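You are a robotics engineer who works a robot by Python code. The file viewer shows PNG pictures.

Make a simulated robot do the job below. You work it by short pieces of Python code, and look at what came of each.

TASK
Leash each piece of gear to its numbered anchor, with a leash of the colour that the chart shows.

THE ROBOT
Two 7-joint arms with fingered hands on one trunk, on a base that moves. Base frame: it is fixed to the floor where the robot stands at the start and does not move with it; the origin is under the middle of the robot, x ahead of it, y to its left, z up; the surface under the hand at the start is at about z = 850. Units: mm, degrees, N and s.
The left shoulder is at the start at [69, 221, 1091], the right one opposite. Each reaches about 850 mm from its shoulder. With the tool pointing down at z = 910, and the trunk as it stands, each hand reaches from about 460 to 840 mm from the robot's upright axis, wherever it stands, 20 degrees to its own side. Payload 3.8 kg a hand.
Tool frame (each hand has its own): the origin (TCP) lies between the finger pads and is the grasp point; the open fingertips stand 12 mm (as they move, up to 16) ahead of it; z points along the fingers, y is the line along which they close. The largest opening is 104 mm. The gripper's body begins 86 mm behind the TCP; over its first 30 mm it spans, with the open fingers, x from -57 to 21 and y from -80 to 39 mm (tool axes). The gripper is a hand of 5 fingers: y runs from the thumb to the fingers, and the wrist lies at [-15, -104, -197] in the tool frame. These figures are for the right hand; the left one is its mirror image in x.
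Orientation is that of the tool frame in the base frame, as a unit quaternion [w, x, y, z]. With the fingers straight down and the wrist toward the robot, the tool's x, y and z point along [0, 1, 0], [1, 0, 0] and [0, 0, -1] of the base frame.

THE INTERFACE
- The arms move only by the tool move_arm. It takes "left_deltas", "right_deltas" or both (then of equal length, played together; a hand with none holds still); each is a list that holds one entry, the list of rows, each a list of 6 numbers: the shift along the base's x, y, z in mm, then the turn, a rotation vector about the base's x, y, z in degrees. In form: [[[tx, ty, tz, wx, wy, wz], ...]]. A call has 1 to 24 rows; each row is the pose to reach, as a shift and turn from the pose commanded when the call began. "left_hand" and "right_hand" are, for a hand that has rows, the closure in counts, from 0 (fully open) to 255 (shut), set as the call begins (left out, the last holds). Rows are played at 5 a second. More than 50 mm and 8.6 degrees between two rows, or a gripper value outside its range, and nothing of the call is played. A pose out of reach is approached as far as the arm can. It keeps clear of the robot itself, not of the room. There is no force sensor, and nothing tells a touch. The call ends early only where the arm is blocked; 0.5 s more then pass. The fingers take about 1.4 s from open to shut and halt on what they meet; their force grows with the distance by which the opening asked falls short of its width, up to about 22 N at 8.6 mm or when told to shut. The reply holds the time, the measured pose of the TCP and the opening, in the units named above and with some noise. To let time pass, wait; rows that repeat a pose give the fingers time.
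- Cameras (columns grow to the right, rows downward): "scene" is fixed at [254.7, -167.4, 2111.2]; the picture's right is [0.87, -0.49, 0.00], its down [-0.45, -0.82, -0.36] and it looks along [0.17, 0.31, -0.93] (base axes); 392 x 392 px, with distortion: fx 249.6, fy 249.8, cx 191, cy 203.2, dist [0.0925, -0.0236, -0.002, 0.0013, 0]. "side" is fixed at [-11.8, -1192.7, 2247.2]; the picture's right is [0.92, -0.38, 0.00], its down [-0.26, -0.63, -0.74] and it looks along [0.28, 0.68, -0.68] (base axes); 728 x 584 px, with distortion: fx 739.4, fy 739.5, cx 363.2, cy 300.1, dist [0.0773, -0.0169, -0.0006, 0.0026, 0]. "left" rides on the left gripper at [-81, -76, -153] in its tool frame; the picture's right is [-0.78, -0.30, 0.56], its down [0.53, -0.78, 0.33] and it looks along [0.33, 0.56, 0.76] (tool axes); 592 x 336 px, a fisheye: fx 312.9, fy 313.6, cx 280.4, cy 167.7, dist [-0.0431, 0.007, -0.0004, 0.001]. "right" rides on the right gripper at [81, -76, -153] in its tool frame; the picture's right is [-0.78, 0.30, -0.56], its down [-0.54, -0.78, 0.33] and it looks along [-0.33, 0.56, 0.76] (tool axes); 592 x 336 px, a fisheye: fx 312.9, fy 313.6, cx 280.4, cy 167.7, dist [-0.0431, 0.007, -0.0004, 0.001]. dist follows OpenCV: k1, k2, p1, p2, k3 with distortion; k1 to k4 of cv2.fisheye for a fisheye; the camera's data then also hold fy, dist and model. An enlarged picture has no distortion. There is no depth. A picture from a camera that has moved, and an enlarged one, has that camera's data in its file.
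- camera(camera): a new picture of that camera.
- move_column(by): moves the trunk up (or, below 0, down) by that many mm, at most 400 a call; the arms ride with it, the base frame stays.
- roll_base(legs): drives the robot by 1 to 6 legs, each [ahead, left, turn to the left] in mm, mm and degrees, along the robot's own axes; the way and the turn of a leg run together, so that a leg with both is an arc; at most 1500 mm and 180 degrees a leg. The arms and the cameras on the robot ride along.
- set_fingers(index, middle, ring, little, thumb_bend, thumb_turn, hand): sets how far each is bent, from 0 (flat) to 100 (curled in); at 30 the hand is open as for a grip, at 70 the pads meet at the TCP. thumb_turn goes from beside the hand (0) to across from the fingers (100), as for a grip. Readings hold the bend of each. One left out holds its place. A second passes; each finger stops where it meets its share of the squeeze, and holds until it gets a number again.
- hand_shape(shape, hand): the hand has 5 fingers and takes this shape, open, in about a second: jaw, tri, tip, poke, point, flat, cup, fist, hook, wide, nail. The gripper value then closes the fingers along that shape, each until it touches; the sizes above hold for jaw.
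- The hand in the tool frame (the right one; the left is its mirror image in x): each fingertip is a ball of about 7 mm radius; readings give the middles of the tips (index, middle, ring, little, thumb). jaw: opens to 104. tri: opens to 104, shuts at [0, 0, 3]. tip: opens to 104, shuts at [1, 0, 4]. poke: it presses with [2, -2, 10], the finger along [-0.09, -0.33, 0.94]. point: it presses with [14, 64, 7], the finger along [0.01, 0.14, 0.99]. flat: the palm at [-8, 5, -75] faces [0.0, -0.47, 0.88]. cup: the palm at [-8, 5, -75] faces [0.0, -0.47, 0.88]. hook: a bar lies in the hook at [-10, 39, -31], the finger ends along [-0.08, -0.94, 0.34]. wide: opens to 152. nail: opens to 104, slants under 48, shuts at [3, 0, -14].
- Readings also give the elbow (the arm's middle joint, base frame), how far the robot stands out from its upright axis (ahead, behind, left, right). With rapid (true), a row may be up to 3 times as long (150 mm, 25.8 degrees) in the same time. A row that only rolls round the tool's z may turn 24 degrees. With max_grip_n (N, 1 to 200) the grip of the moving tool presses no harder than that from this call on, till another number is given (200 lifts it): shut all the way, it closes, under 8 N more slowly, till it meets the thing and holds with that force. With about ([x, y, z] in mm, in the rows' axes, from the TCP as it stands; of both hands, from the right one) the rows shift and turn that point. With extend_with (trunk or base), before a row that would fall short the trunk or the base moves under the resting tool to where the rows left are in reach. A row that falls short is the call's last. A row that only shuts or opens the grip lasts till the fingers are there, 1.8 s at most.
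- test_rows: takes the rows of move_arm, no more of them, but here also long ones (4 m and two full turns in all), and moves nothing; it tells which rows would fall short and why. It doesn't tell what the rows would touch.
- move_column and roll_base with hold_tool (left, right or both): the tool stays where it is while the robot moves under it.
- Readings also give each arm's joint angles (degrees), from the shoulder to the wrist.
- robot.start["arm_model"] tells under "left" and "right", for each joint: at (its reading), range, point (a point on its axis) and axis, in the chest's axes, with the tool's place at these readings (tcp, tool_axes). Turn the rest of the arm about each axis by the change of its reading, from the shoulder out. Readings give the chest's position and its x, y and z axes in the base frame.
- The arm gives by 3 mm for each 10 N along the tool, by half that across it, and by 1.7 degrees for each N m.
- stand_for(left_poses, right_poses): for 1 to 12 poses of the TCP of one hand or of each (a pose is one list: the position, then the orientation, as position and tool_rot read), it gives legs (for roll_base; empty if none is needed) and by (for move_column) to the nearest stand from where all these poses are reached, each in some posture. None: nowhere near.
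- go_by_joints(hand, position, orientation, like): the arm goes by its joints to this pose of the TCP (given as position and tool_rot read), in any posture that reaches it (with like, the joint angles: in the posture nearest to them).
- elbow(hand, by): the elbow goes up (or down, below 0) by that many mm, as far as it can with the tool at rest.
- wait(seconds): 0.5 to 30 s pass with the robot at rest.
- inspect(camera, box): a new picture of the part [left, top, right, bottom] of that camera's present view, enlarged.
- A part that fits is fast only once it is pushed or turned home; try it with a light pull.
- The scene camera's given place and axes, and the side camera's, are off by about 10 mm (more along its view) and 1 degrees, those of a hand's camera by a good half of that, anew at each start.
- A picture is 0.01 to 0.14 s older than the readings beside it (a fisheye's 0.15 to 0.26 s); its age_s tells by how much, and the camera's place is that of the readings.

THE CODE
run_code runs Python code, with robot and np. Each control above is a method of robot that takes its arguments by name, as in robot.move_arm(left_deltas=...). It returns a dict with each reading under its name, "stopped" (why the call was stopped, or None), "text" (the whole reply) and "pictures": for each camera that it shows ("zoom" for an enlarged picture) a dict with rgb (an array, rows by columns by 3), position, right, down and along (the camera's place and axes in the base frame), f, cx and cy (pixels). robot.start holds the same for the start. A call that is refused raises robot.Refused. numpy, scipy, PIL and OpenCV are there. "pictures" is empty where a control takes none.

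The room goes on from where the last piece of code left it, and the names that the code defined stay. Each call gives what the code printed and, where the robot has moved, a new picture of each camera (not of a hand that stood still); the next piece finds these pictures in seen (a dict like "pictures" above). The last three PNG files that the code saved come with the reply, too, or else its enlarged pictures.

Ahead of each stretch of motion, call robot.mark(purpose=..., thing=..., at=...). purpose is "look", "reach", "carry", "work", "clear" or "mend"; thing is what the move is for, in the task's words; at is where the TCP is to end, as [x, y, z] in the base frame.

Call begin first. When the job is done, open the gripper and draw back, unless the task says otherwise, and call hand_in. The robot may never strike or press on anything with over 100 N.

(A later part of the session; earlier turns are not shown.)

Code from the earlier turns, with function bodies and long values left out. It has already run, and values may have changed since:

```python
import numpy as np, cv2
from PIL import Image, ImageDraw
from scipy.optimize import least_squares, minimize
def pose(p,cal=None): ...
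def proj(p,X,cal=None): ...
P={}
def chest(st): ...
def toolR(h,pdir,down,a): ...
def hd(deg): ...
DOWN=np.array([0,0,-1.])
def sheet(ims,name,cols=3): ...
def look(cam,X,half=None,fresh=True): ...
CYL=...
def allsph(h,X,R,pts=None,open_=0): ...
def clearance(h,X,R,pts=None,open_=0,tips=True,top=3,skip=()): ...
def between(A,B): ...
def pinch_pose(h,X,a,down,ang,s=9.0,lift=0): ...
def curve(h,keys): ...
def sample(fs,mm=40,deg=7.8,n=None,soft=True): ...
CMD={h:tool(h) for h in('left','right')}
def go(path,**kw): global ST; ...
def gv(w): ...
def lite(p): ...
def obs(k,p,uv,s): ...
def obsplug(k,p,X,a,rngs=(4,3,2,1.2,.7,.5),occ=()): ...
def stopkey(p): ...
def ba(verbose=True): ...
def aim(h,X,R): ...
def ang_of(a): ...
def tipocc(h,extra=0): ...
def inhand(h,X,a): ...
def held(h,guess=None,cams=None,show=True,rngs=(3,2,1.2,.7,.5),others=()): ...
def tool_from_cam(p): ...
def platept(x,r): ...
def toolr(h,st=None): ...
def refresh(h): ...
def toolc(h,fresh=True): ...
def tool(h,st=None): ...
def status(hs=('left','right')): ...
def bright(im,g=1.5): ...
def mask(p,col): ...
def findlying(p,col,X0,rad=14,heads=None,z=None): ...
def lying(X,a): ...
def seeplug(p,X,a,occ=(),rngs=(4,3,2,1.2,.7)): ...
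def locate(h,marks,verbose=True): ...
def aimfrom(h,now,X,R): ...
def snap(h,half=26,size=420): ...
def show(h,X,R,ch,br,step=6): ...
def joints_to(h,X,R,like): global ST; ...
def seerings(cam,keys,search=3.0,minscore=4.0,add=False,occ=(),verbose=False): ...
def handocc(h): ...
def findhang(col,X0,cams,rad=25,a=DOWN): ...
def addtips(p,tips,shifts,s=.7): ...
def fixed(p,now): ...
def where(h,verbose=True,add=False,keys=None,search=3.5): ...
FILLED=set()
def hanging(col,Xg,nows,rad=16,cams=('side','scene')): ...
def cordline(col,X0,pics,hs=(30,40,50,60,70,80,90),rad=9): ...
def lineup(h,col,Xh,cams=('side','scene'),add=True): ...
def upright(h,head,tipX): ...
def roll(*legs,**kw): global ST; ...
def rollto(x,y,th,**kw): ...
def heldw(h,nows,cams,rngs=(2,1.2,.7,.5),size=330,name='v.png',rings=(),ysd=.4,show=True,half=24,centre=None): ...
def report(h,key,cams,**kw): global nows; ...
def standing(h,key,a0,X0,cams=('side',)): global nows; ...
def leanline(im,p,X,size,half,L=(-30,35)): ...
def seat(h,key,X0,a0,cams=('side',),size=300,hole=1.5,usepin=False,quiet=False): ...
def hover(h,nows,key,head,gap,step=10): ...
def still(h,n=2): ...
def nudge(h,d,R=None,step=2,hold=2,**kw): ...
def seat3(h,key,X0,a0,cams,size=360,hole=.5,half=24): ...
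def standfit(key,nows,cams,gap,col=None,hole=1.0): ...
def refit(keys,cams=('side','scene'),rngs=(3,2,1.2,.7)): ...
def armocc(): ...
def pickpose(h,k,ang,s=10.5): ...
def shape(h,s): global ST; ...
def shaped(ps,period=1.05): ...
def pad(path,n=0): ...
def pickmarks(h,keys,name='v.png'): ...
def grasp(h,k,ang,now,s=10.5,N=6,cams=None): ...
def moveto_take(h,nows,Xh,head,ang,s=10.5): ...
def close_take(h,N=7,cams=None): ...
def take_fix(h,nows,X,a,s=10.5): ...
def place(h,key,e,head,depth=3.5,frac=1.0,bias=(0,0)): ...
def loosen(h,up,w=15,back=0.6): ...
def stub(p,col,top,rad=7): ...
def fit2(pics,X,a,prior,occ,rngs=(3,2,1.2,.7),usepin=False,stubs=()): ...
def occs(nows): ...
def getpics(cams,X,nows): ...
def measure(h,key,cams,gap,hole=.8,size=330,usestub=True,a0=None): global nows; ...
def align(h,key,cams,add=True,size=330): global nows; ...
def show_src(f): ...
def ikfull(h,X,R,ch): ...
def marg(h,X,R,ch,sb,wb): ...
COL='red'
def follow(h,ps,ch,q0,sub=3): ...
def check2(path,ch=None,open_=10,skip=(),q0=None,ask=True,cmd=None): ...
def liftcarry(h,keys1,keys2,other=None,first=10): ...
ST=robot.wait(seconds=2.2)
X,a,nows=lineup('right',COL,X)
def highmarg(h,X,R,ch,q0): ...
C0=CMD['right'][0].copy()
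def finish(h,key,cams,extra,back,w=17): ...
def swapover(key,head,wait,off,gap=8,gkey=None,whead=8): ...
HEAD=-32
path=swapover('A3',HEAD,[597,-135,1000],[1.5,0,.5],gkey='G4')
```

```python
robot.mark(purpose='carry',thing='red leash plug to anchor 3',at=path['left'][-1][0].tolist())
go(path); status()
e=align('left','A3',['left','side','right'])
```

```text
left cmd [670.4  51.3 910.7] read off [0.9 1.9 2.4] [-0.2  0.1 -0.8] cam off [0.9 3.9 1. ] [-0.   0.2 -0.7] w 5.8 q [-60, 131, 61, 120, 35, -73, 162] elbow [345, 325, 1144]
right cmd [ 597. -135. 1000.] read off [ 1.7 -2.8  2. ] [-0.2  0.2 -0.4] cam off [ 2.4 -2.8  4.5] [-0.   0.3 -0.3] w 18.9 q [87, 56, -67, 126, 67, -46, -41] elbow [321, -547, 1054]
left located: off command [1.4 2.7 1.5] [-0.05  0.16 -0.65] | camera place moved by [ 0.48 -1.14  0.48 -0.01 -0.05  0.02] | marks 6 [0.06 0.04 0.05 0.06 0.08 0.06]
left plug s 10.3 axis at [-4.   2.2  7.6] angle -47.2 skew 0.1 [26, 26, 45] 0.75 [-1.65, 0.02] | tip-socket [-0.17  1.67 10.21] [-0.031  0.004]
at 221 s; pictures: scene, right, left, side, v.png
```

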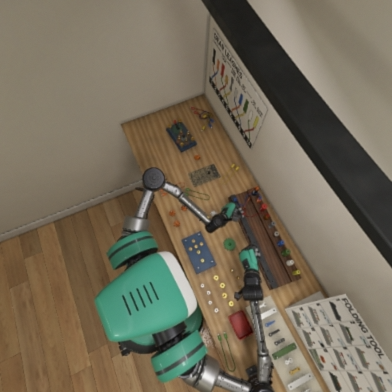

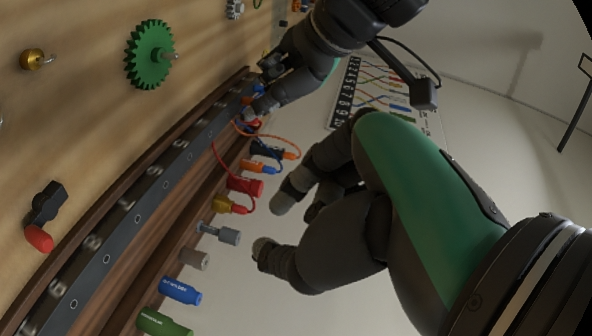

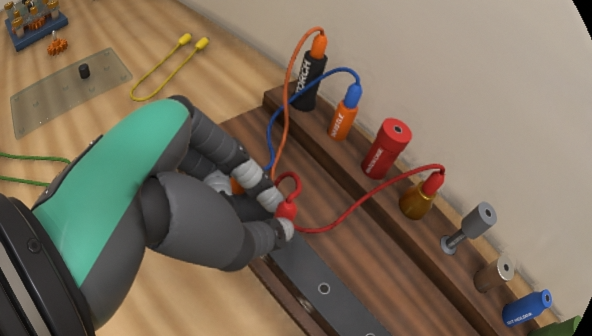

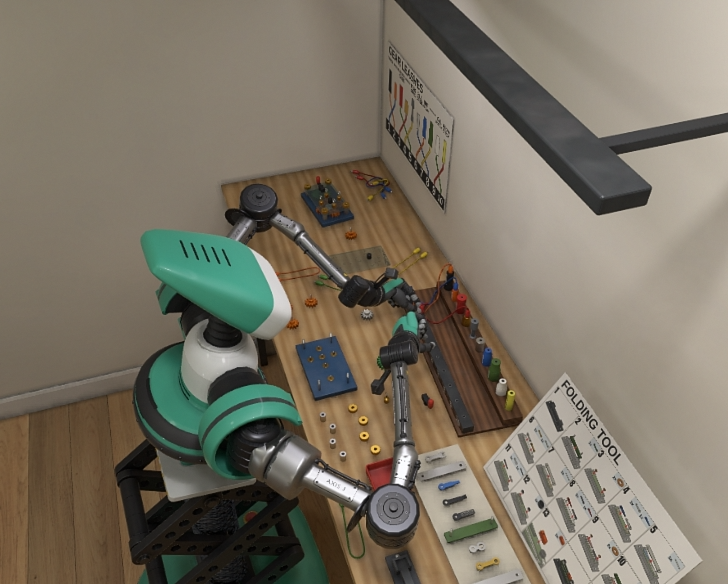

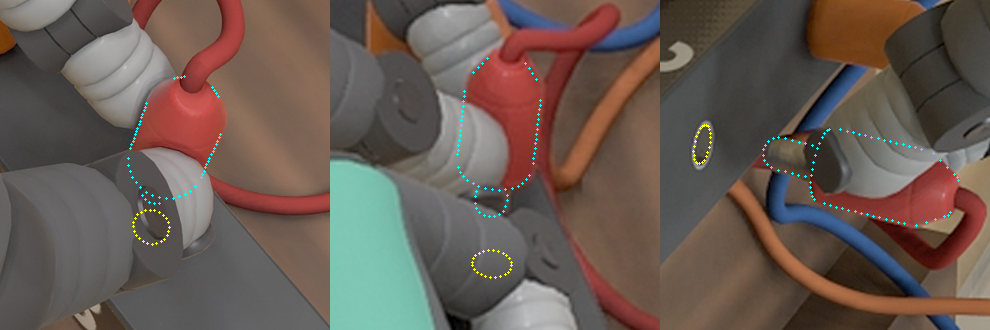

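```python
hover('left',nows,'A3',HEAD,1.2)
e=align('left','A3',['left','side','right']); status(['left'])
```

```text
left located: off command [2.1 2.7 0.1] [-0.13  0.31 -0.27] | camera place moved by [ 0.14 -0.42  0.17  0.02 -0.11 -0.03] | marks 5 [0.04 0.06 0.02 0.07 0.05]
left plug s 10.2 axis at [-4.2  1.9  7.9] angle -46.2 skew -2.8 [29, 16, 46] 0.64 [-2.47, -0.04] | tip-socket [ 0.5  -1.6  -0.05] [-0.015 -0.055]
left cmd [669.9  49.7 901.5] read off [2.3 1.7 0.1] [-0.3  0.2 -0.4] cam off [ 1.9  3.1 -0.1] [-0.2  0.4 -0.2] w 4.8 q [-61, 132, 60, 120, 31, -74, 165] elbow [346, 322, 1139]
at 222 s; pictures: scene, left, side, v.png
```

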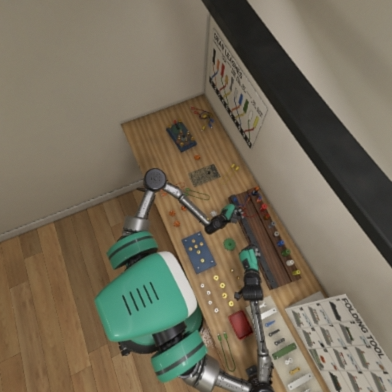

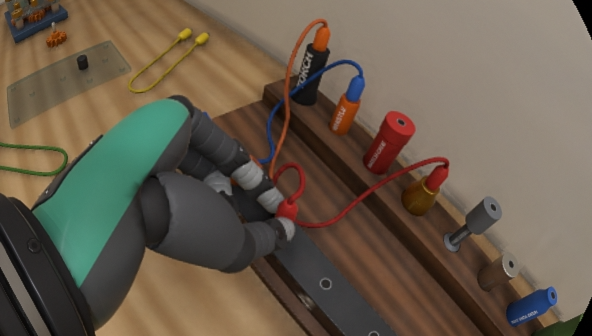

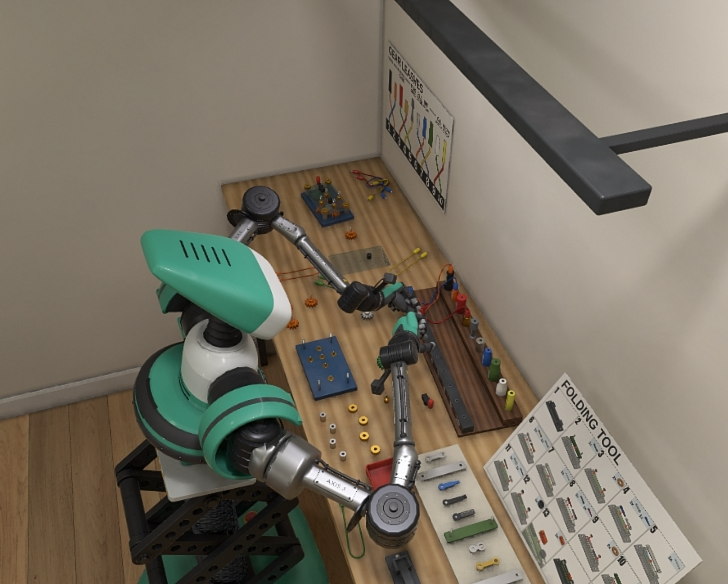

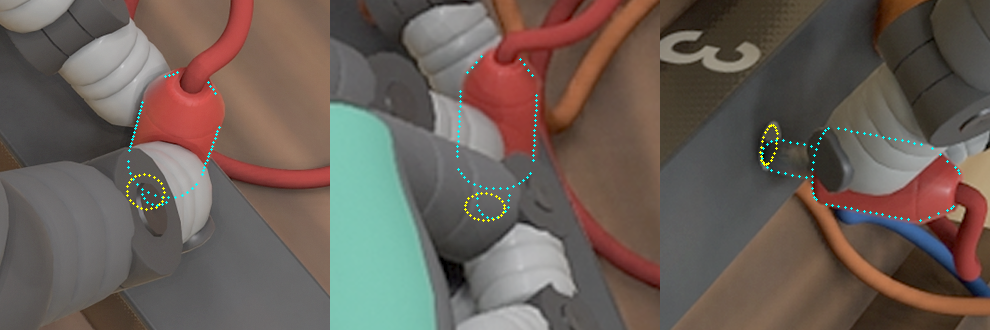

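```python
robot.mark(purpose='work',thing='red leash plug into anchor 3',at=(CMD['left'][0]+[0,0,-4]).tolist())
c=CMD['left']; d=np.array([-.5,1.2,0])
go({'left':[(c[0]+d+[0,0,z],c[1]) for z in(0,-.6,-1.8,-2.9,-3.4,-3.4,-3.4)]})
X,a=measure('left','A3',['left','side','right'],8.0); status(['left'])
```

```text
A3 face-socket [-0.9 -0.4 10.3] axis [0.036 0.075] | pinch-socket [-6.1  2.8 17.8] s 7.4 axis-pinch [ 4.9 -3.7 -0.1] | hand off [1.5 2.4 1.2] [4, 8, 14] stubs 0 0.85 [0.42, -0.0]
left cmd [669.4  50.9 898.1] read off [0.7 1.2 1.6] [-0.3  0.2 -0.4] cam off [0.4 4.  1.1] [-0.1  0.3 -0.2] w 0.0 q [-62, 132, 60, 120, 31, -74, 165] elbow [348, 321, 1138]
at 230 s; pictures: scene, left, side, v.png
```

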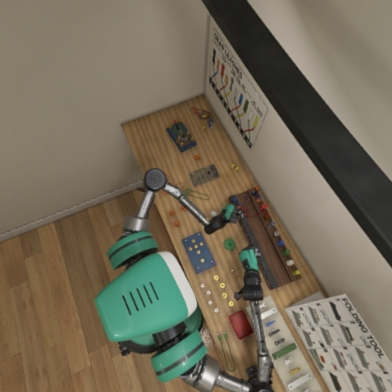

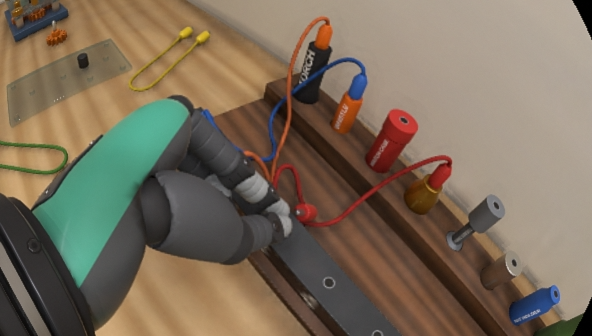

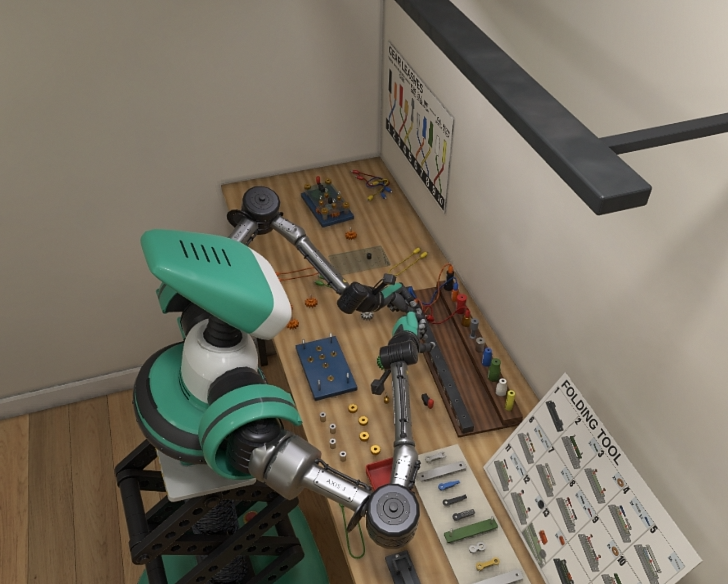

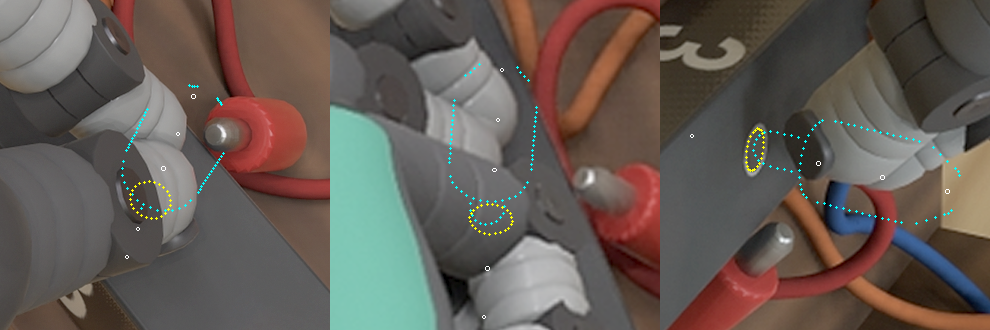

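```python
nows={h:where(h,search=4) for h in('left','right')}
Xg=P['A3']+[24,0,-5]
pl_=fixed(look('left',Xg+[15,0,0],half=90),nows['left']); pr_=fixed(look('right',Xg+[10,0,0],half=56),nows['right']); ps_=look('side',Xg+[25,0,10],half=48); pc_=look('scene',Xg+[25,0,10],half=33)
pics=[pl_,pr_,ps_,pc_]
sheet([bright(Image.fromarray(p['rgb'])).resize((600,600)) for p in pics],'v.png',2)
print([p['rgb'].shape for p in pics])
```

```text
left located: off command [1.6 2.4 1.1] [-0.11  0.28 -0.25] | camera place moved by [ 1.21 -1.61  0.05 -0.04 -0.01 -0.02] | marks 5 [0.02 0.06 0.01 0.08 0.03]
right located: off command [ 1.8 -2.1  2.7] [-0.1   0.3  -0.32] | camera place moved by [-0.54  0.74 -1.66 -0.08  0.04  0.01] | marks 7 [0.02 0.02 0.02 0.01 0.04 0.03 0.01]
[(592, 592, 3), (592, 592, 3), (581, 728, 3), (392, 392, 3)]
at 237 s; pictures: v.png
```

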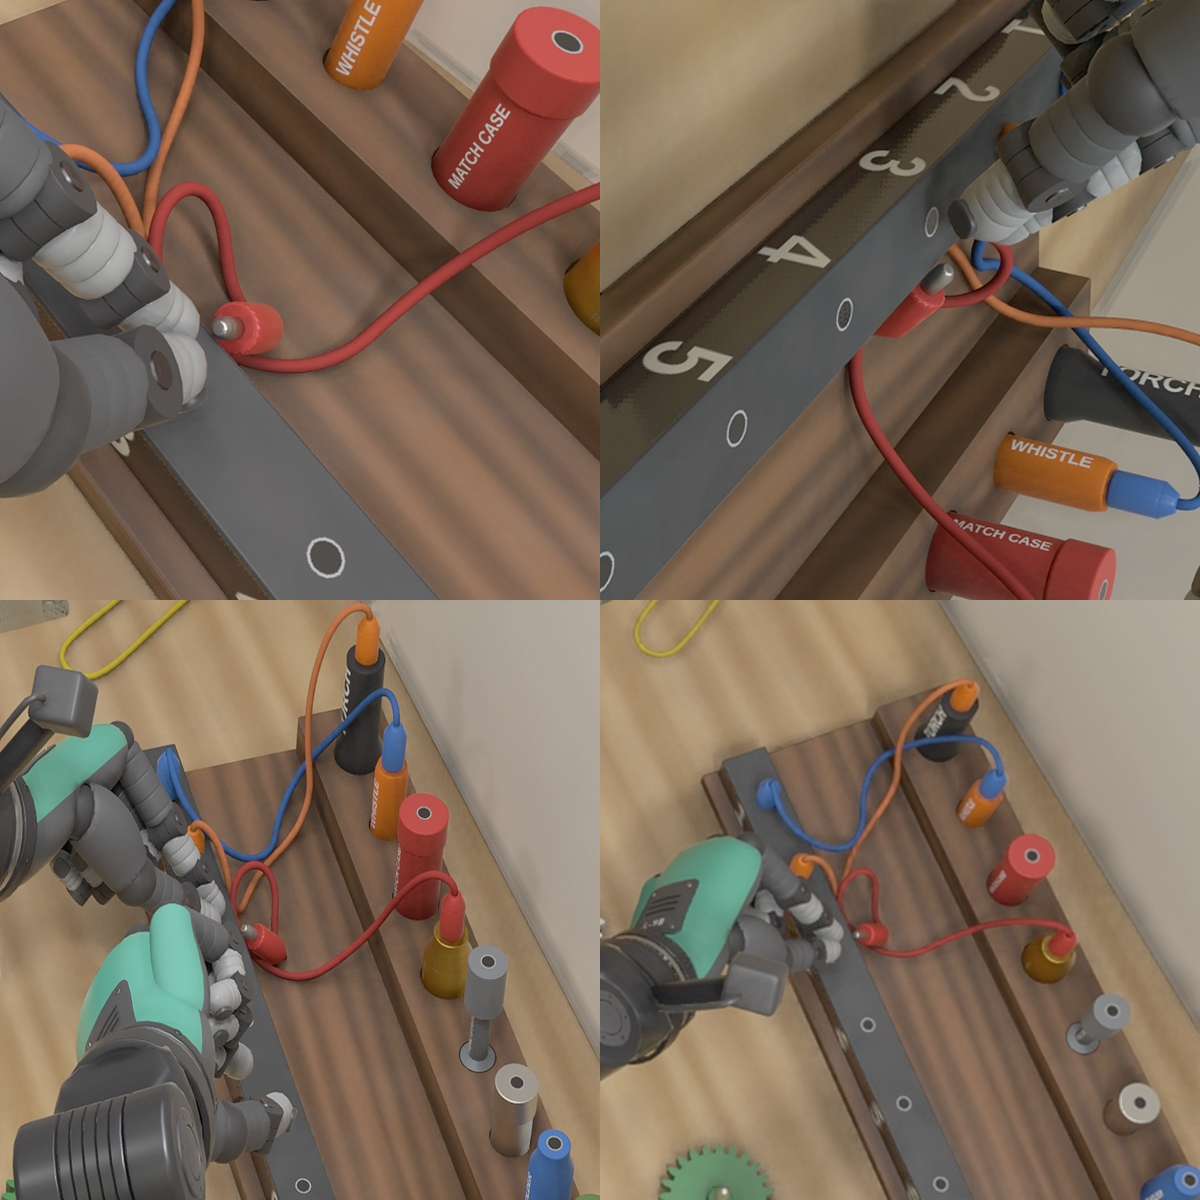

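```python
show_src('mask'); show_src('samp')
def grab(Xg):
    return [fixed(look('left',Xg+[15,0,0],half=70),nows['left']),fixed(look('right',Xg+[10,0,0],half=50),nows['right']),look('side',Xg+[25,0,10],half=48),look('scene',Xg+[25,0,10],half=33)]
pics=grab(Xg)
def redness(p):
    a=p['rgb'].astype(float)+3; return np.clip(((a[...,0]/a[...,1])-1.75)/.4,0,1)*(a[...,1]/a[...,2]<1.45)
from scipy import ndimage as ndi
G=np.stack(np.meshgrid(np.arange(685,790,1.),np.arange(-20,100,1.),np.arange(857,935,1.),indexing='ij'),-1)
V=[]
for p in pics:
    m=redness(p); uv=proj(p,G); V.append(ndi.map_coordinates(m,[uv[...,1],uv[...,0]],order=1,cval=0))
V=np.array(V); S=V[0]*V[2]*V[3]
pts=G[S>.4]; S4=G[(S*V[1])>.4]; print(len(pts),len(S4))
import matplotlib
print('ok')
```

```text
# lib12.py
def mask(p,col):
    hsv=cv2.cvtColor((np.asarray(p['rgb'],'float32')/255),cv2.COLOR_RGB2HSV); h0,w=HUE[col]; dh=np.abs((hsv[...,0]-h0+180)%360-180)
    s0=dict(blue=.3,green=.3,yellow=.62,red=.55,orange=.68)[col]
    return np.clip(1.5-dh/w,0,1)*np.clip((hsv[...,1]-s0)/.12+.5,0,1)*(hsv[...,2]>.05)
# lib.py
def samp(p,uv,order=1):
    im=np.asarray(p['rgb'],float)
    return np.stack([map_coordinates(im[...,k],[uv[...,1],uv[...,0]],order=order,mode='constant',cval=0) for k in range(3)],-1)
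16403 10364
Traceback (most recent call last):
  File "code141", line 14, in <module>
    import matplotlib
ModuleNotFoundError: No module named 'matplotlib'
at 241 s; pictures: 2090_zoom.png, 2092_zoom.png, 2094_zoom.png
```

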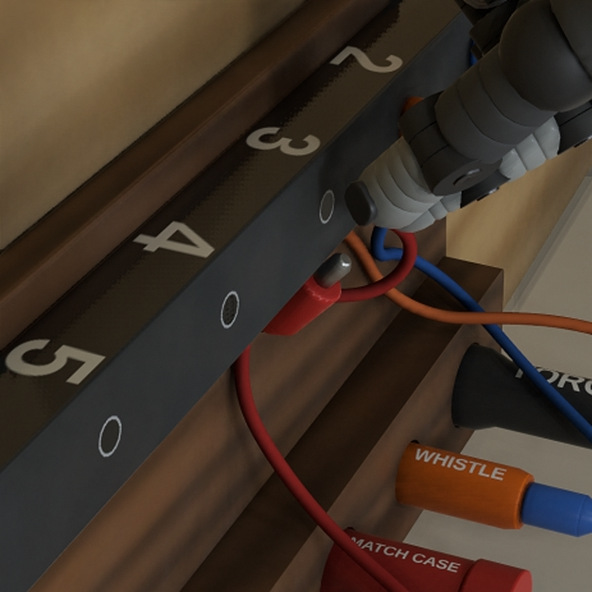

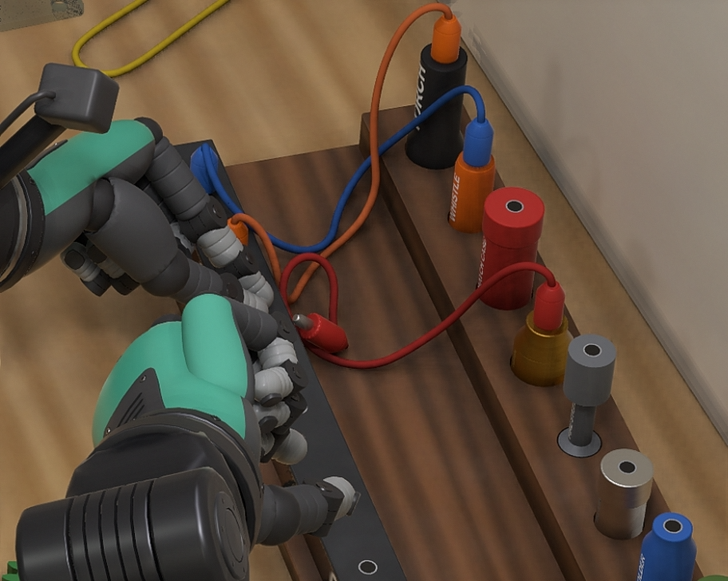

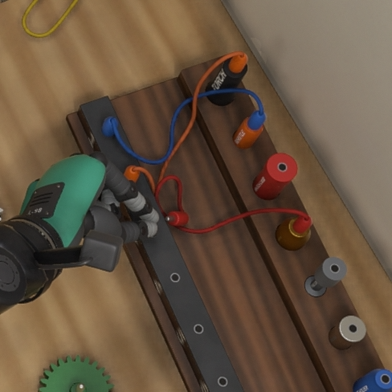

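```python
def plot3(pts,lo,hi,sc=5,extra=()):
    ims=[]
    for (i,j,k) in((1,0,2),(1,2,0),(0,2,1)):
        W=int((hi[i]-lo[i])*sc); H=int((hi[j]-lo[j])*sc); im=Image.new('RGB',(W,H),'white'); d=ImageDraw.Draw(im)
        fu=(lambda v:(hi[i]-v)*sc) if i==1 else (lambda v:(v-lo[i])*sc); fv=lambda v:(hi[j]-v)*sc
        for g in np.arange(np.ceil(lo[i]/10)*10,hi[i],10): d.line([fu(g),0,fu(g),H],fill=(225,225,225)); d.text((fu(g)+1,0),str(int(g)),fill='black')
        for g in np.arange(np.ceil(lo[j]/10)*10,hi[j],10): d.line([0,fv(g),W,fv(g)],fill=(225,225,225)); d.text((0,fv(g)),str(int(g)),fill='black')
        for q in pts[np.argsort(pts[:,k]*(1 if k==2 else -1))]:
            t=(q[k]-lo[k])/(hi[k]-lo[k]); c=tuple(int(v) for v in cv2.applyColorMap(np.uint8([[255*np.clip(t,0,1)]]),cv2.COLORMAP_JET)[0,0][::-1]); d.rectangle([fu(q[i])-2,fv(q[j])-2,fu(q[i])+2,fv(q[j])+2],fill=c)
        for q in extra: d.ellipse([fu(q[i])-4,fv(q[j])-4,fu(q[i])+4,fv(q[j])+4],outline='black')
        ims.append(im)
    return ims
V=np.array([ndi.map_coordinates(mask(p,'red'),[proj(p,G)[...,1],proj(p,G)[...,0]],order=1,cval=0) for p in pics])
S=V[0]*V[2]*V[3]; pts=G[(S>.3)&(G[...,0]<772)]; print(len(pts))
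sheet(plot3(pts,[680,-20,855],[775,100,925],sc=5,extra=[P['A3'],P['A2']]),'v.png',2)
```

```text
7565
at 241 s; pictures: v.png
```

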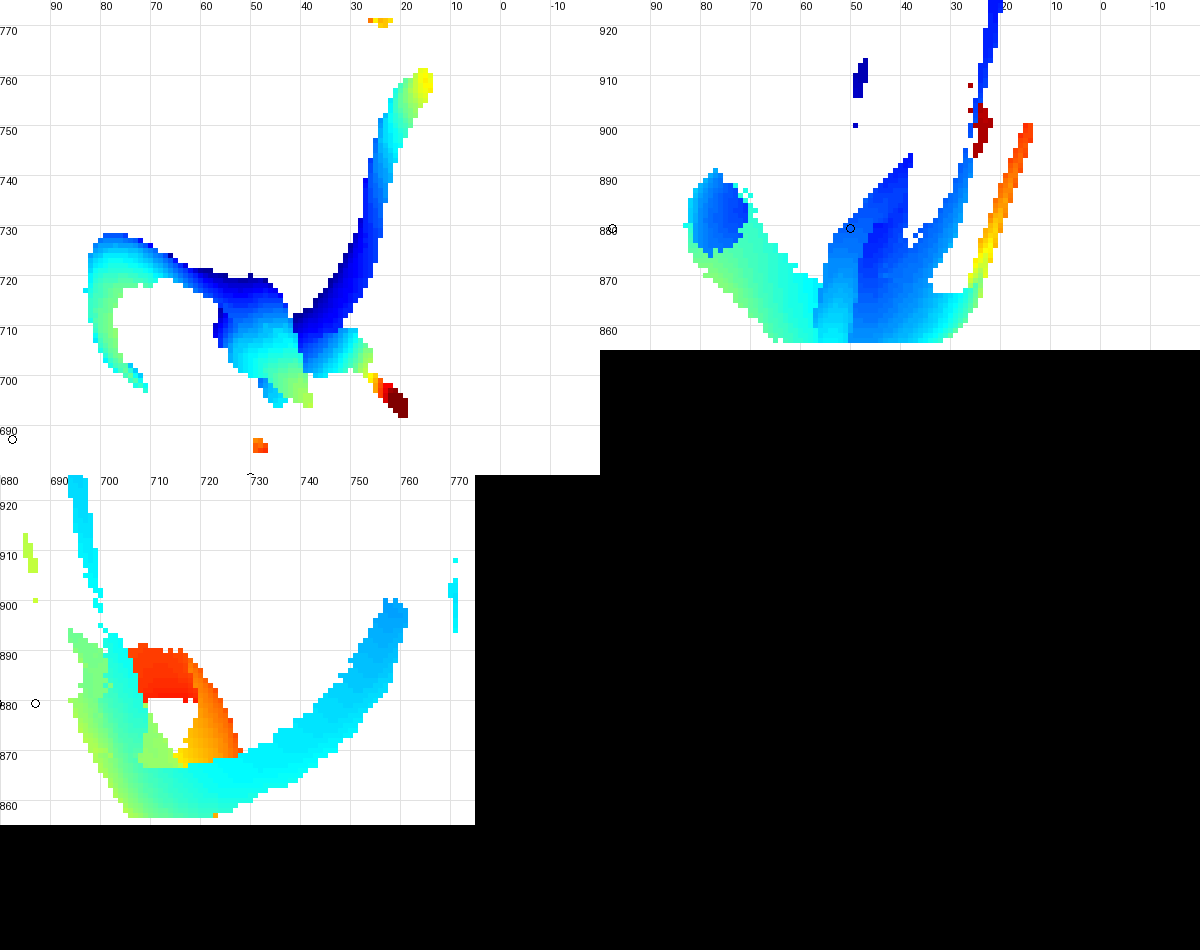

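```python
from scipy.interpolate import CubicSpline
def fitcord(pics,col,init,w=None,fixends=(False,False),n=60,smooth=.25):
    """centre line of a cord: control points pulled to the ridges of the colour masks"""
    init=np.array(init,float); D=[]
    for p in pics:
        m=mask(p,col)>.5; C,R=pose(p); sc=p['f']/((init.mean(0)-C)@R[:,2]); d=(ndi.distance_transform_edt(~m)-ndi.distance_transform_edt(m))/sc+2.0; D.append(ndi.gaussian_filter(np.maximum(d,0),1))
    t=np.r_[0,np.cumsum(np.linalg.norm(np.diff(init,axis=0),axis=1))]; tt=np.linspace(0,t[-1],n)
    def cv(v): return CubicSpline(t,v.reshape(-1,3))(tt)
    def f(v):
        X=cv(v); r=[]
        for p,d in zip(pics,D):
            uv=proj(p,X); e=ndi.map_coordinates(d,[uv[:,1],uv[:,0]],order=1,mode='nearest'); r+=list(np.sqrt(np.log1p((e/1.0)**2)))
        return np.r_[r,(v-init.ravel())/6,np.diff(X,2,axis=0).ravel()*smooth]
    s=least_squares(f,init.ravel(),max_nfev=60); return cv(s.x)
def drawline(p,Xs,cols=('cyan','lime','yellow')):
    im=bright(Image.fromarray(p['rgb'])); d=ImageDraw.Draw(im)
    for X,c in zip(Xs,cols):
        for u,v in proj(p,X): d.ellipse([u-1.5,v-1.5,u+1.5,v+1.5],fill=c)
    return im.resize((560,int(560*im.height/im.width)))
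pics=grab(Xg)
cr=fitcord(pics,'red',[(718,52,861),(722,64,866),(722,76,878),(714,80,885),(704,77,880),(699,68,868)],n=30)
cr2=fitcord(pics,'red',[(708,38,860),(720,28,861),(735,25,868),(748,21,880),(758,15,897),(766,5,917)],n=30)
co=fitcord(pics,'orange',[(689,95,904),(695,88,900),(700,78,882),(704,68,865),(716,76,863),(735,92,870),(755,105,892)],n=40)
print(cr[::3].round(1)); print(cr2[::4].round(1)); print(co[::4].round(1))
sheet([drawline(p,[cr,cr2,co]) for p in pics],'v.png',2)
```

```text
[[712.5  50.5 867.5]
 [716.9  57.8 863.9]
 [721.   64.4 865.8]
 [723.7  70.1 871.1]
 [724.   74.8 877.2]
 [721.   78.2 882. ]
 [716.   80.  884.8]
 [710.8  80.1 885.6]
 [706.3  78.8 884.3]
 [702.8  76.7 880.6]]
[[709.1  38.4 861.1]
 [719.6  29.4 862.2]
 [729.3  26.2 864.9]
 [740.3  24.  871.4]
 [750.7  20.9 881. ]
 [756.9  17.2 891.5]
 [760.7  12.7 902.6]
 [764.8   6.9 914.2]]
[[693.2  91.7 902.3]
 [697.9  86.5 892.3]
 [698.3  83.6 888.6]
 [703.2  82.2 878.1]
 [711.2  82.8 865.2]
 [715.8  87.1 863.7]
 [725.3  94.4 862.7]
 [739.7 102.6 860.3]
 [753.8 109.5 861.3]
 [762.2 112.6 870.7]]
at 244 s; pictures: v.png
```

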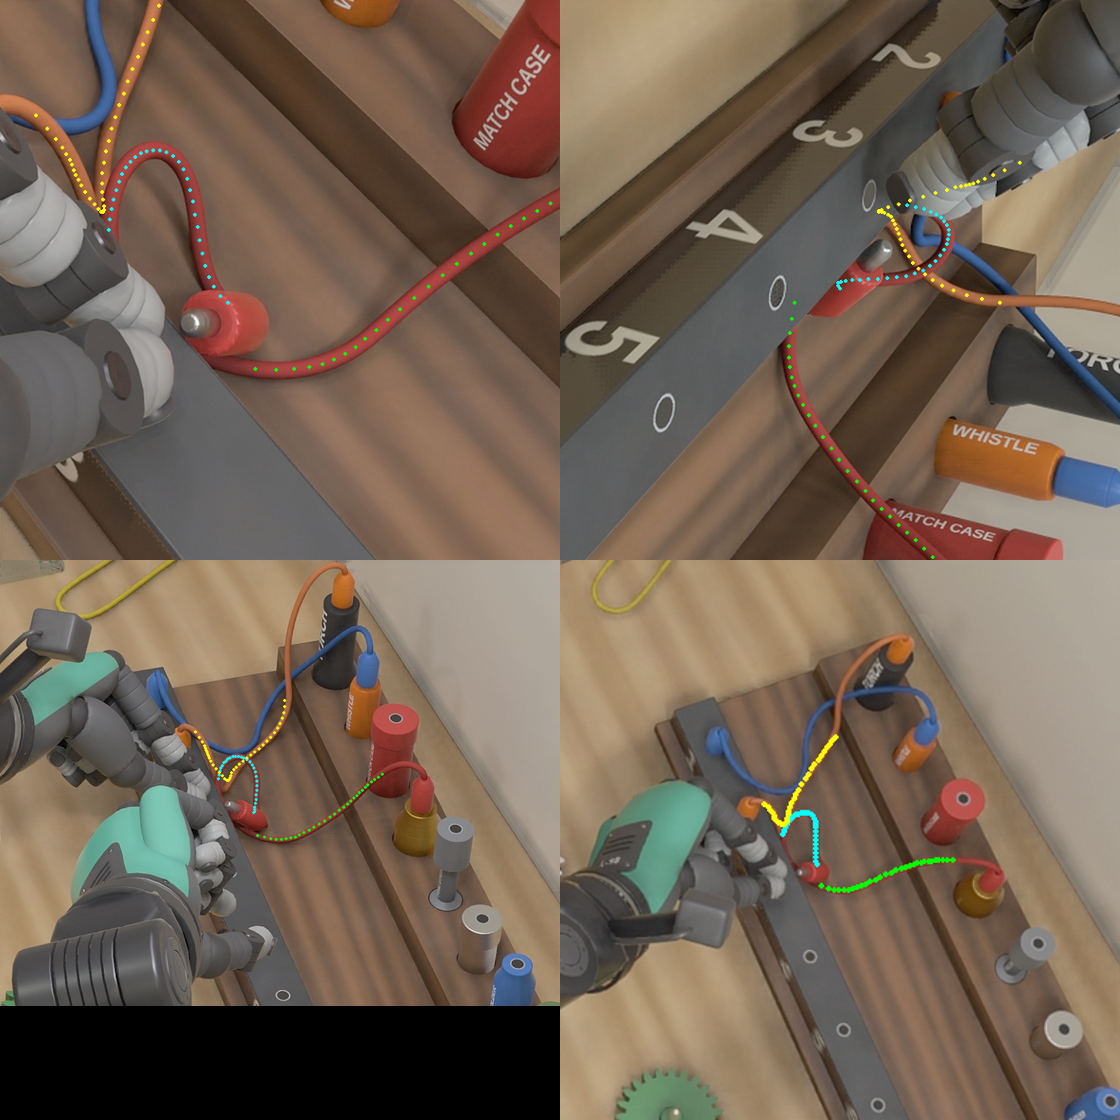

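```python
ch=chest(ST); AT=np.array([713.,80,885.5]); qR=ST['right_joint angles']; qL=ST['left_joint angles']
cords=np.vstack([co,[(700,125,885),(715,110,870),(735,110,868),(750,115,885),(765,112,900),(780,100,925),(790,88,945),(765,115,900),(772,118,930),(785,124,955)]])
def rpose(X,head,tilt): 
    R=toolR('right',DOWN,hd(head),tilt); return X-R@[0,0,2.0],R
for head in(-10,10,25,40):
  for tilt in(5,20,35):
    X,R=rpose(AT,head,tilt); n,c,r=allsph('right',X,R,None,0); dc=(np.linalg.norm(c[:,None]-cords[None],axis=-1)-r[:,None]-2); 
    print(head,tilt,clearance('right',X,R,open_=0,tips=True,top=2),'cord',round(dc.min(),1),n[dc.min(1).argmin()],highmarg('right',X,R,ch,qR))
print()
H=np.array([690.,30,1030])
for head in(40,55,70,85):
  for tilt in(5,20,35):
    X,R=rpose(H,head,tilt); top=H+hd(head)*12+[0,0,-44+tilt*.15]; out=[]
    for lh in(-20,-35,-50,-65):
        XL,RL=pinch_pose('left',top+[0,0,-21],DOWN,hd(lh),-45,s=10.5)
        out.append(between(allsph('left',XL,RL,None,12),allsph('right',X,R,None,-10)))
    print(head,tilt,out,highmarg('right',X,R,ch,qR))
```

```text
-10 5 [(6.4, 'bar', 'thumbtip'), (13.0, 'pA2', 'indexDIP')] cord 8.1 indextip None
-10 20 [(6.7, 'bar', 'thumbtip'), (9.5, 'pA2', 'indexm')] cord 8.4 indextip (16, [100, -7, -89, 47, 90, -48, -34])
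-10 35 [(6.4, 'bar', 'indexDIP'), (6.9, 'pA2', 'indexm')] cord 6.1 midDIP (22, [98, -1, -90, 64, 63, -44, -17])
10 5 [(2.3, 'bar', 'indextip'), (3.5, 'pA2', 'indexm')] cord 5.2 indextip None
10 20 [(-1.2, 'pA2', 'indexm'), (2.8, 'bar', 'indextip')] cord 5.0 indexDIP (10, [100, -13, -89, 29, 114, -56, -73])
10 35 [(-3.9, 'pA2', 'indexm'), (3.3, 'bar', 'indextip')] cord 3.7 midDIP (24, [98, 1, -90, 58, 93, -39, -58])
25 5 [(-3.4, 'pA2', 'indexm'), (-0.4, 'bar', 'indextip')] cord 1.4 indexDIP None
25 20 [(-7.2, 'pA2', 'indexm'), (0.1, 'bar', 'indextip')] cord -0.0 indexDIP None
25 35 [(-8.0, 'pA2', 'indexm'), (0.5, 'bar', 'indextip')] cord -0.1 indexDIP (21, [98, -2, -90, 47, 117, -47, -91])
40 5 [(-7.7, 'pA2', 'indexDIP'), (-2.2, 'bar', 'indextip')] cord -3.3 indexDIP None
40 20 [(-8.0, 'pA2', 'indexDIP'), (-1.9, 'bar', 'indextip')] cord -3.5 indexDIP None
40 35 [(-8.0, 'pA2', 'indexDIP'), (-1.5, 'bar', 'indextip')] cord -2.1 indexDIP None

40 5 [(0.3, 'palm', 'indexPIP'), (6.3, 'palm', 'midPIP'), (9.6, 'palm', 'midPIP'), (8.7, 'palm', 'ringPIP')] None
40 20 [(-0.8, 'palm', 'indexPIP'), (3.0, 'thumbb', 'indexPIP'), (5.3, 'thumbb', 'indexPIP'), (10.4, 'thumbm', 'indexm')] None
40 35 [(-1.2, 'thumbb', 'indexp'), (-4.1, 'thumbb', 'indexPIP'), (-0.4, 'thumbm', 'indexPIP'), (8.2, 'thumbm', 'indexm')] (27, [113, 4, -88, 47, 134, -68, -103])
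55 5 [(6.3, 'palm', 'midPIP'), (9.6, 'palm', 'midPIP'), (8.7, 'palm', 'ringPIP'), (10.9, 'palm', 'ringPIP')] None
55 20 [(3.0, 'thumbb', 'indexPIP'), (5.3, 'thumbb', 'indexPIP'), (10.4, 'thumbm', 'indexm'), (17.4, 'thumbMCP', 'indexDIP')] None
55 35 [(-4.1, 'thumbb', 'indexPIP'), (-0.4, 'thumbm', 'indexPIP'), (8.2, 'thumbm', 'indexm'), (14.8, 'thumbMCP', 'indexDIP')] None
70 5 [(9.6, 'palm', 'midPIP'), (8.7, 'palm', 'ringPIP'), (10.9, 'palm', 'ringPIP'), (12.2, 'palm', 'litPIP')] None
70 20 [(5.3, 'thumbb', 'indexPIP'), (10.4, 'thumbm', 'indexm'), (17.4, 'thumbMCP', 'indexDIP'), (22.2, 'thumbMCP', 'indexDIP')] None
70 35 [(-0.4, 'thumbm', 'indexPIP'), (8.2, 'thumbm', 'indexm'), (14.8, 'thumbMCP', 'indexDIP'), (20.7, 'thumbMCP', 'indexDIP')] None
85 5 [(8.7, 'palm', 'ringPIP'), (10.9, 'palm', 'ringPIP'), (12.2, 'palm', 'litPIP'), (13.9, 'palm', 'litPIP')] None
85 20 [(10.4, 'thumbm', 'indexm'), (17.4, 'thumbMCP', 'indexDIP'), (22.2, 'thumbMCP', 'indexDIP'), (27.3, 'palm', 'litPIP')] None
85 35 [(8.2, 'thumbm', 'indexm'), (14.8, 'thumbMCP', 'indexDIP'), (20.7, 'thumbMCP', 'indexDIP'), (26.7, 'thumbp', 'indextip')] None
at 244 s; pictures: none, as the robot has not moved
```

```python
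def rpose(X,head,tilt,z=0.5): 
    R=toolR('right',DOWN,hd(head),tilt); return X-R@[0.5,0,z],R
for H in([640.,10,1005],[650.,25,1010]):
 H=np.array(H); print(H,np.linalg.norm(H-P['G4']-[0,0,24]).round())
 for head in(15,30):
  for tilt in(15,25):
    X,R=rpose(H,head,tilt); top=H+hd(head)*12+[0,0,-44+tilt*.15]; out=[]
    for lh in(-70,-85,-100):
        XL,RL=pinch_pose('left',top+[0,0,-21],DOWN,hd(lh),-45,s=10.5)
        out.append((between(allsph('left',XL,RL,None,12),allsph('right',X,R,None,-10))[0],highmarg('left',XL,RL,ch,qL)[0]))
    print(head,tilt,out,highmarg('right',X,R,ch,qR))
Xa,Ra=rpose(AT,-12,22)
fl=curve('left',[(0,*CMD['left'],None),(.25,CMD['left'][0]+[-12,8,45],CMD['left'][1]),(1,np.array([640.,235,985]),(-85,45))])
pl=sample({'left':fl},mm=32)['left']
fr=curve('right',[(0,*CMD['right'],None),(.7,Xa+[-22,-22,85],Ra),(1,Xa+[-1.5,1.5,26],Ra)])
pr=sample({'right':fr},mm=30)['right']
path=pad({'left':pl,'right':[CMD['right']]*(len(pl)-5)+pr},2); check2(path,open_=8)
```

```text
[ 640.   10. 1005.] 162.0
15 15 [(5.4, 24), (9.3, 25), (14.0, 19)] (34, [115, 11, -91, 65, 123, -63, -59])
15 25 [(1.9, 24), (6.9, 25), (13.9, 20)] (40, [115, 17, -91, 78, 114, -53, -56])
30 15 [(9.3, 24), (14.0, 25), (19.0, 20)] (28, [114, 5, -91, 53, 132, -74, -80])
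30 25 [(6.9, 24), (13.9, 25), (18.8, 20)] (37, [112, 14, -88, 68, 124, -63, -78])
[ 650.   25. 1010.] 159.0
15 15 [(5.4, 25), (9.3, 25), (14.0, 19)] (29, [115, 6, -91, 58, 124, -65, -61])
15 25 [(1.9, 25), (6.9, 25), (13.9, 19)] (36, [115, 13, -91, 72, 115, -54, -58])
30 15 [(9.3, 26), (14.0, 26), (19.0, 18)] (23, [114, 0, -91, 44, 133, -76, -82])
30 25 [(6.9, 26), (13.9, 26), (18.8, 18)] (32, [114, 9, -91, 62, 129, -63, -81])
left 18 rows; margin 6 at 0 err 0.0 step 26 end q [-42, 97, 55, 95, 128, -43, 17] elbow [195.0, 407.0, 1110.0] clear ((21.9, 'pA2', 'indexm'), 0) body 212
right 18 rows; margin 16 at 15 err 0.0 step 10 end q [95, -7, -74, 50, 71, -56, -30] elbow [421.0, -259.0, 1063.0] clear ((24.5, 'pA2', 'indexm'), 15) body 159
between arms ((96.4, 'cam', 'ringPIP'), 0)
robot: every row is in reach
at 246 s; pictures: scene, side
```

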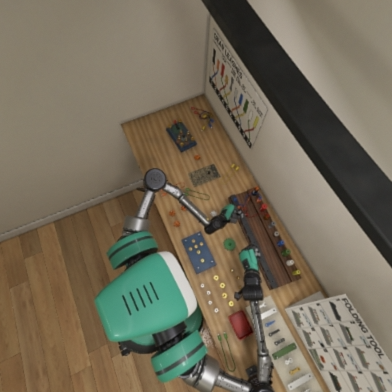

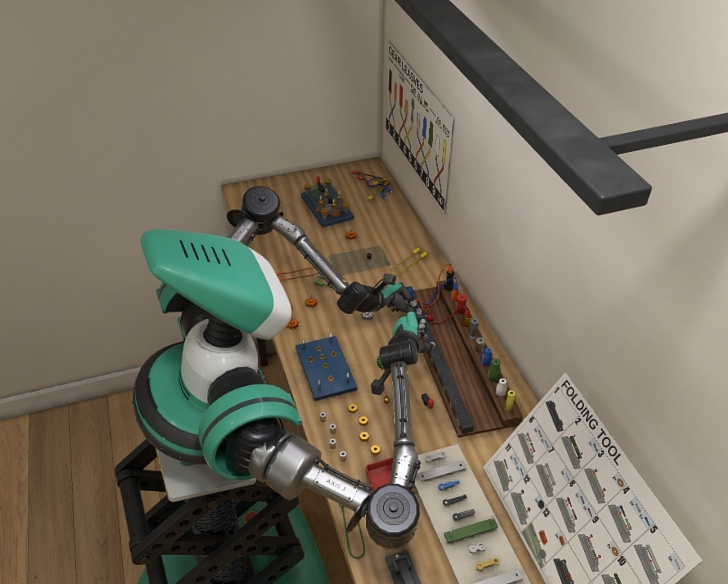

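```python
fl=curve('left',[(0,*CMD['left'],None),(.25,CMD['left'][0]+[-12,8,45],CMD['left'][1]),(1,np.array([640.,225,985]),(-68,45))])
pl=sample({'left':fl},mm=32)['left']
path=pad({'left':pl,'right':[CMD['right']]*(len(pl)-5)+pr},2); check2(path,open_=8,ask=False)
robot.mark(purpose='mend',thing='cord of the fallen red plug',at=Xa.tolist())
go(path,left_hand=gv(26),max_grip_n=6); status()
nows={h:where(h,search=5) for h in('left','right')}
def grab2(X,cams=('left','right','side','scene')):
    ps=[look(c,X,half=dict(left=50,right=60,side=48,scene=33)[c]) for c in cams]
    return [fixed(p,nows[p['cam']]) if p['cam'] in nows else p for p in ps if p is not None]
pics=grab2(AT)
cr=fitcord(pics,'red',cr[3::5],n=30); print(cr[::3].round(1))
tw=nows['right'][0]+np.array(ST['right_fingertips'])[[0,4]]@nows['right'][1].T; print(tw.round(1))
sheet([drawline(p,[cr,tw]) for p in pics],'v.png',2)
```

```text
left 17 rows; margin 6 at 0 err 0.0 step 24 end q [-39, 90, 54, 110, 93, -38, 58] elbow [170.0, 412.0, 1093.0] clear ((20.5, 'pA2', 'indexm'), 0) body 212
right 17 rows; margin 16 at 14 err 0.0 step 10 end q [95, -7, -74, 50, 71, -56, -30] elbow [421.0, -259.0, 1063.0] clear ((24.5, 'pA2', 'indexm'), 14) body 159
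between arms ((95.7, 'cam', 'ringPIP'), 0)
left cmd [640. 225. 985.] read off [3.1 1.7 1.8] [-0.1  0.2 -0.1] cam off [2.1 3.1 1.9] [ 0.   0.3 -0. ] w 25.0 q [-38, 91, 53, 109, 93, -38, 57] elbow [172, 415, 1096]
right cmd [711.8  81.4 912.2] read off [ 0.9 -1.1  1. ] [-0.3  0.4  0. ] cam off [0.9 0.1 2.6] [-0.1  0.2  0.1] w 18.9 q [100, -6, -84, 50, 81, -52, -29] elbow [424, -262, 1085]
left located: off command [2.5 3.8 1.2] [ 0.07  0.3  -0.02] | camera place moved by [ 0.4   0.62 -0.77  0.03  0.01  0.01] | marks 8 [0.1  0.08 0.05 0.03 0.07 0.17 0.09 0.1 ]
right located: off command [1.2 0.4 1.7] [-0.21  0.26  0.18] | camera place moved by [ 0.37  0.22 -0.85 -0.1   0.09  0.03] | marks 2 [0.04 0.07]
[[717.   57.9 862.6]
 [719.7  62.3 864.4]
 [722.3  66.5 867.5]
 [724.   70.3 871.6]
 [724.2  73.9 876. ]
 [722.3  77.  880.2]
 [718.3  79.4 883.6]
 [713.2  80.4 885.4]
 [707.9  79.5 885.2]
 [703.4  77.3 882.7]]
[[718.   97.  909.3]
 [711.4  65.1 911.1]]
at 250 s; pictures: scene, right, left, side, v.png
```

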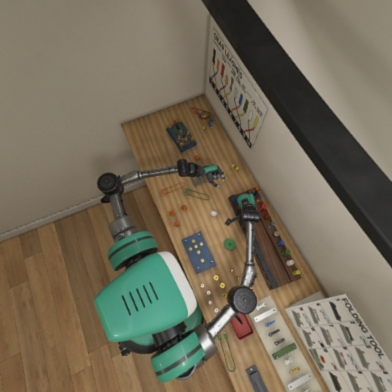

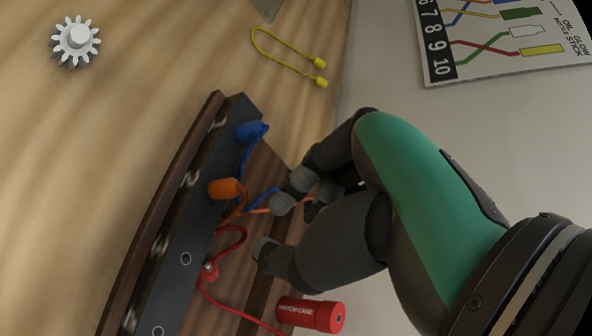

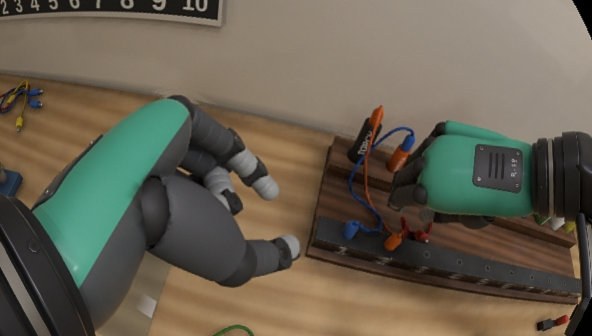

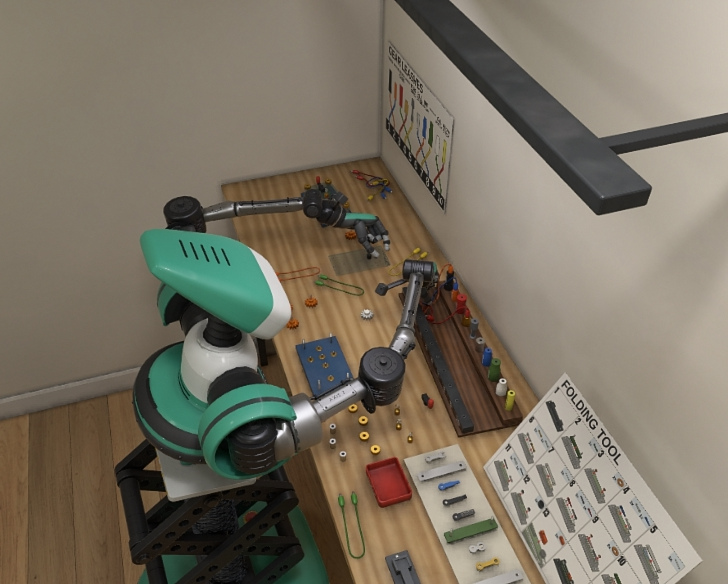

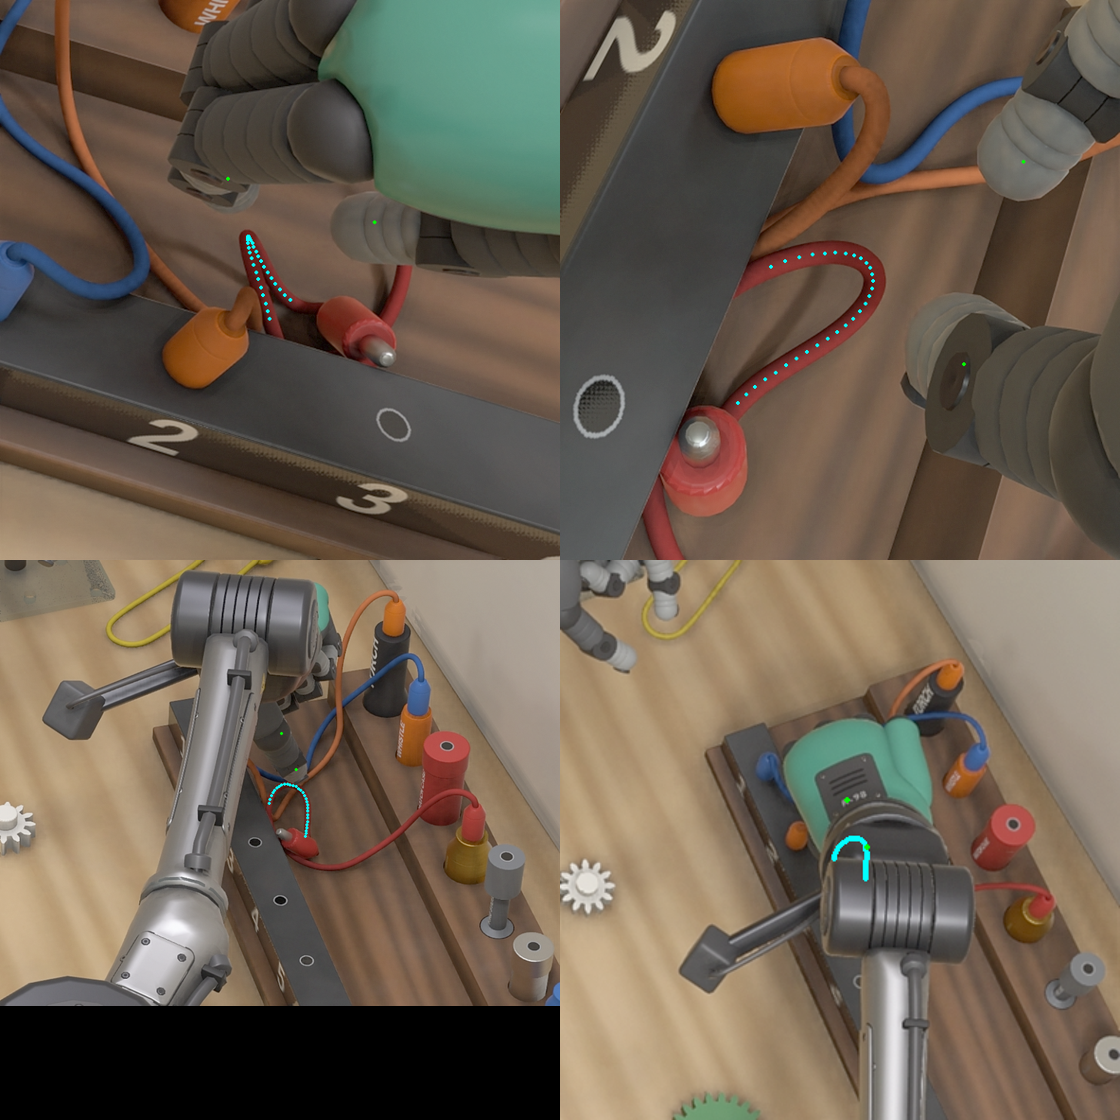

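```python
nudge('right',np.array([-1.2,-.6,-27.5]),step=7,hold=1)
go({'right':still('right',1)},right_hand=255,max_grip_n=6)
print(ST['right_fingertips'][::4],ST['right_grip_width'])
nows={h:where(h,search=5,verbose=False) for h in('left','right')}
tw=nows['right'][0]+np.array(ST['right_fingertips'])[[0,4]]@nows['right'][1].T; print(tw.round(1))
pics=grab2(AT,('left','right','side'))
sheet([drawline(p,[cr[:1],tw]) for p in pics],'v.png',3)
```

```text
[[1.5, 6.3, 5.5], [-0.4, -6.5, 4.0]] 0.1
[[714.1  87.5 879.8]
 [712.7  74.8 882. ]]
at 252 s; pictures: scene, right, side, v.png
```

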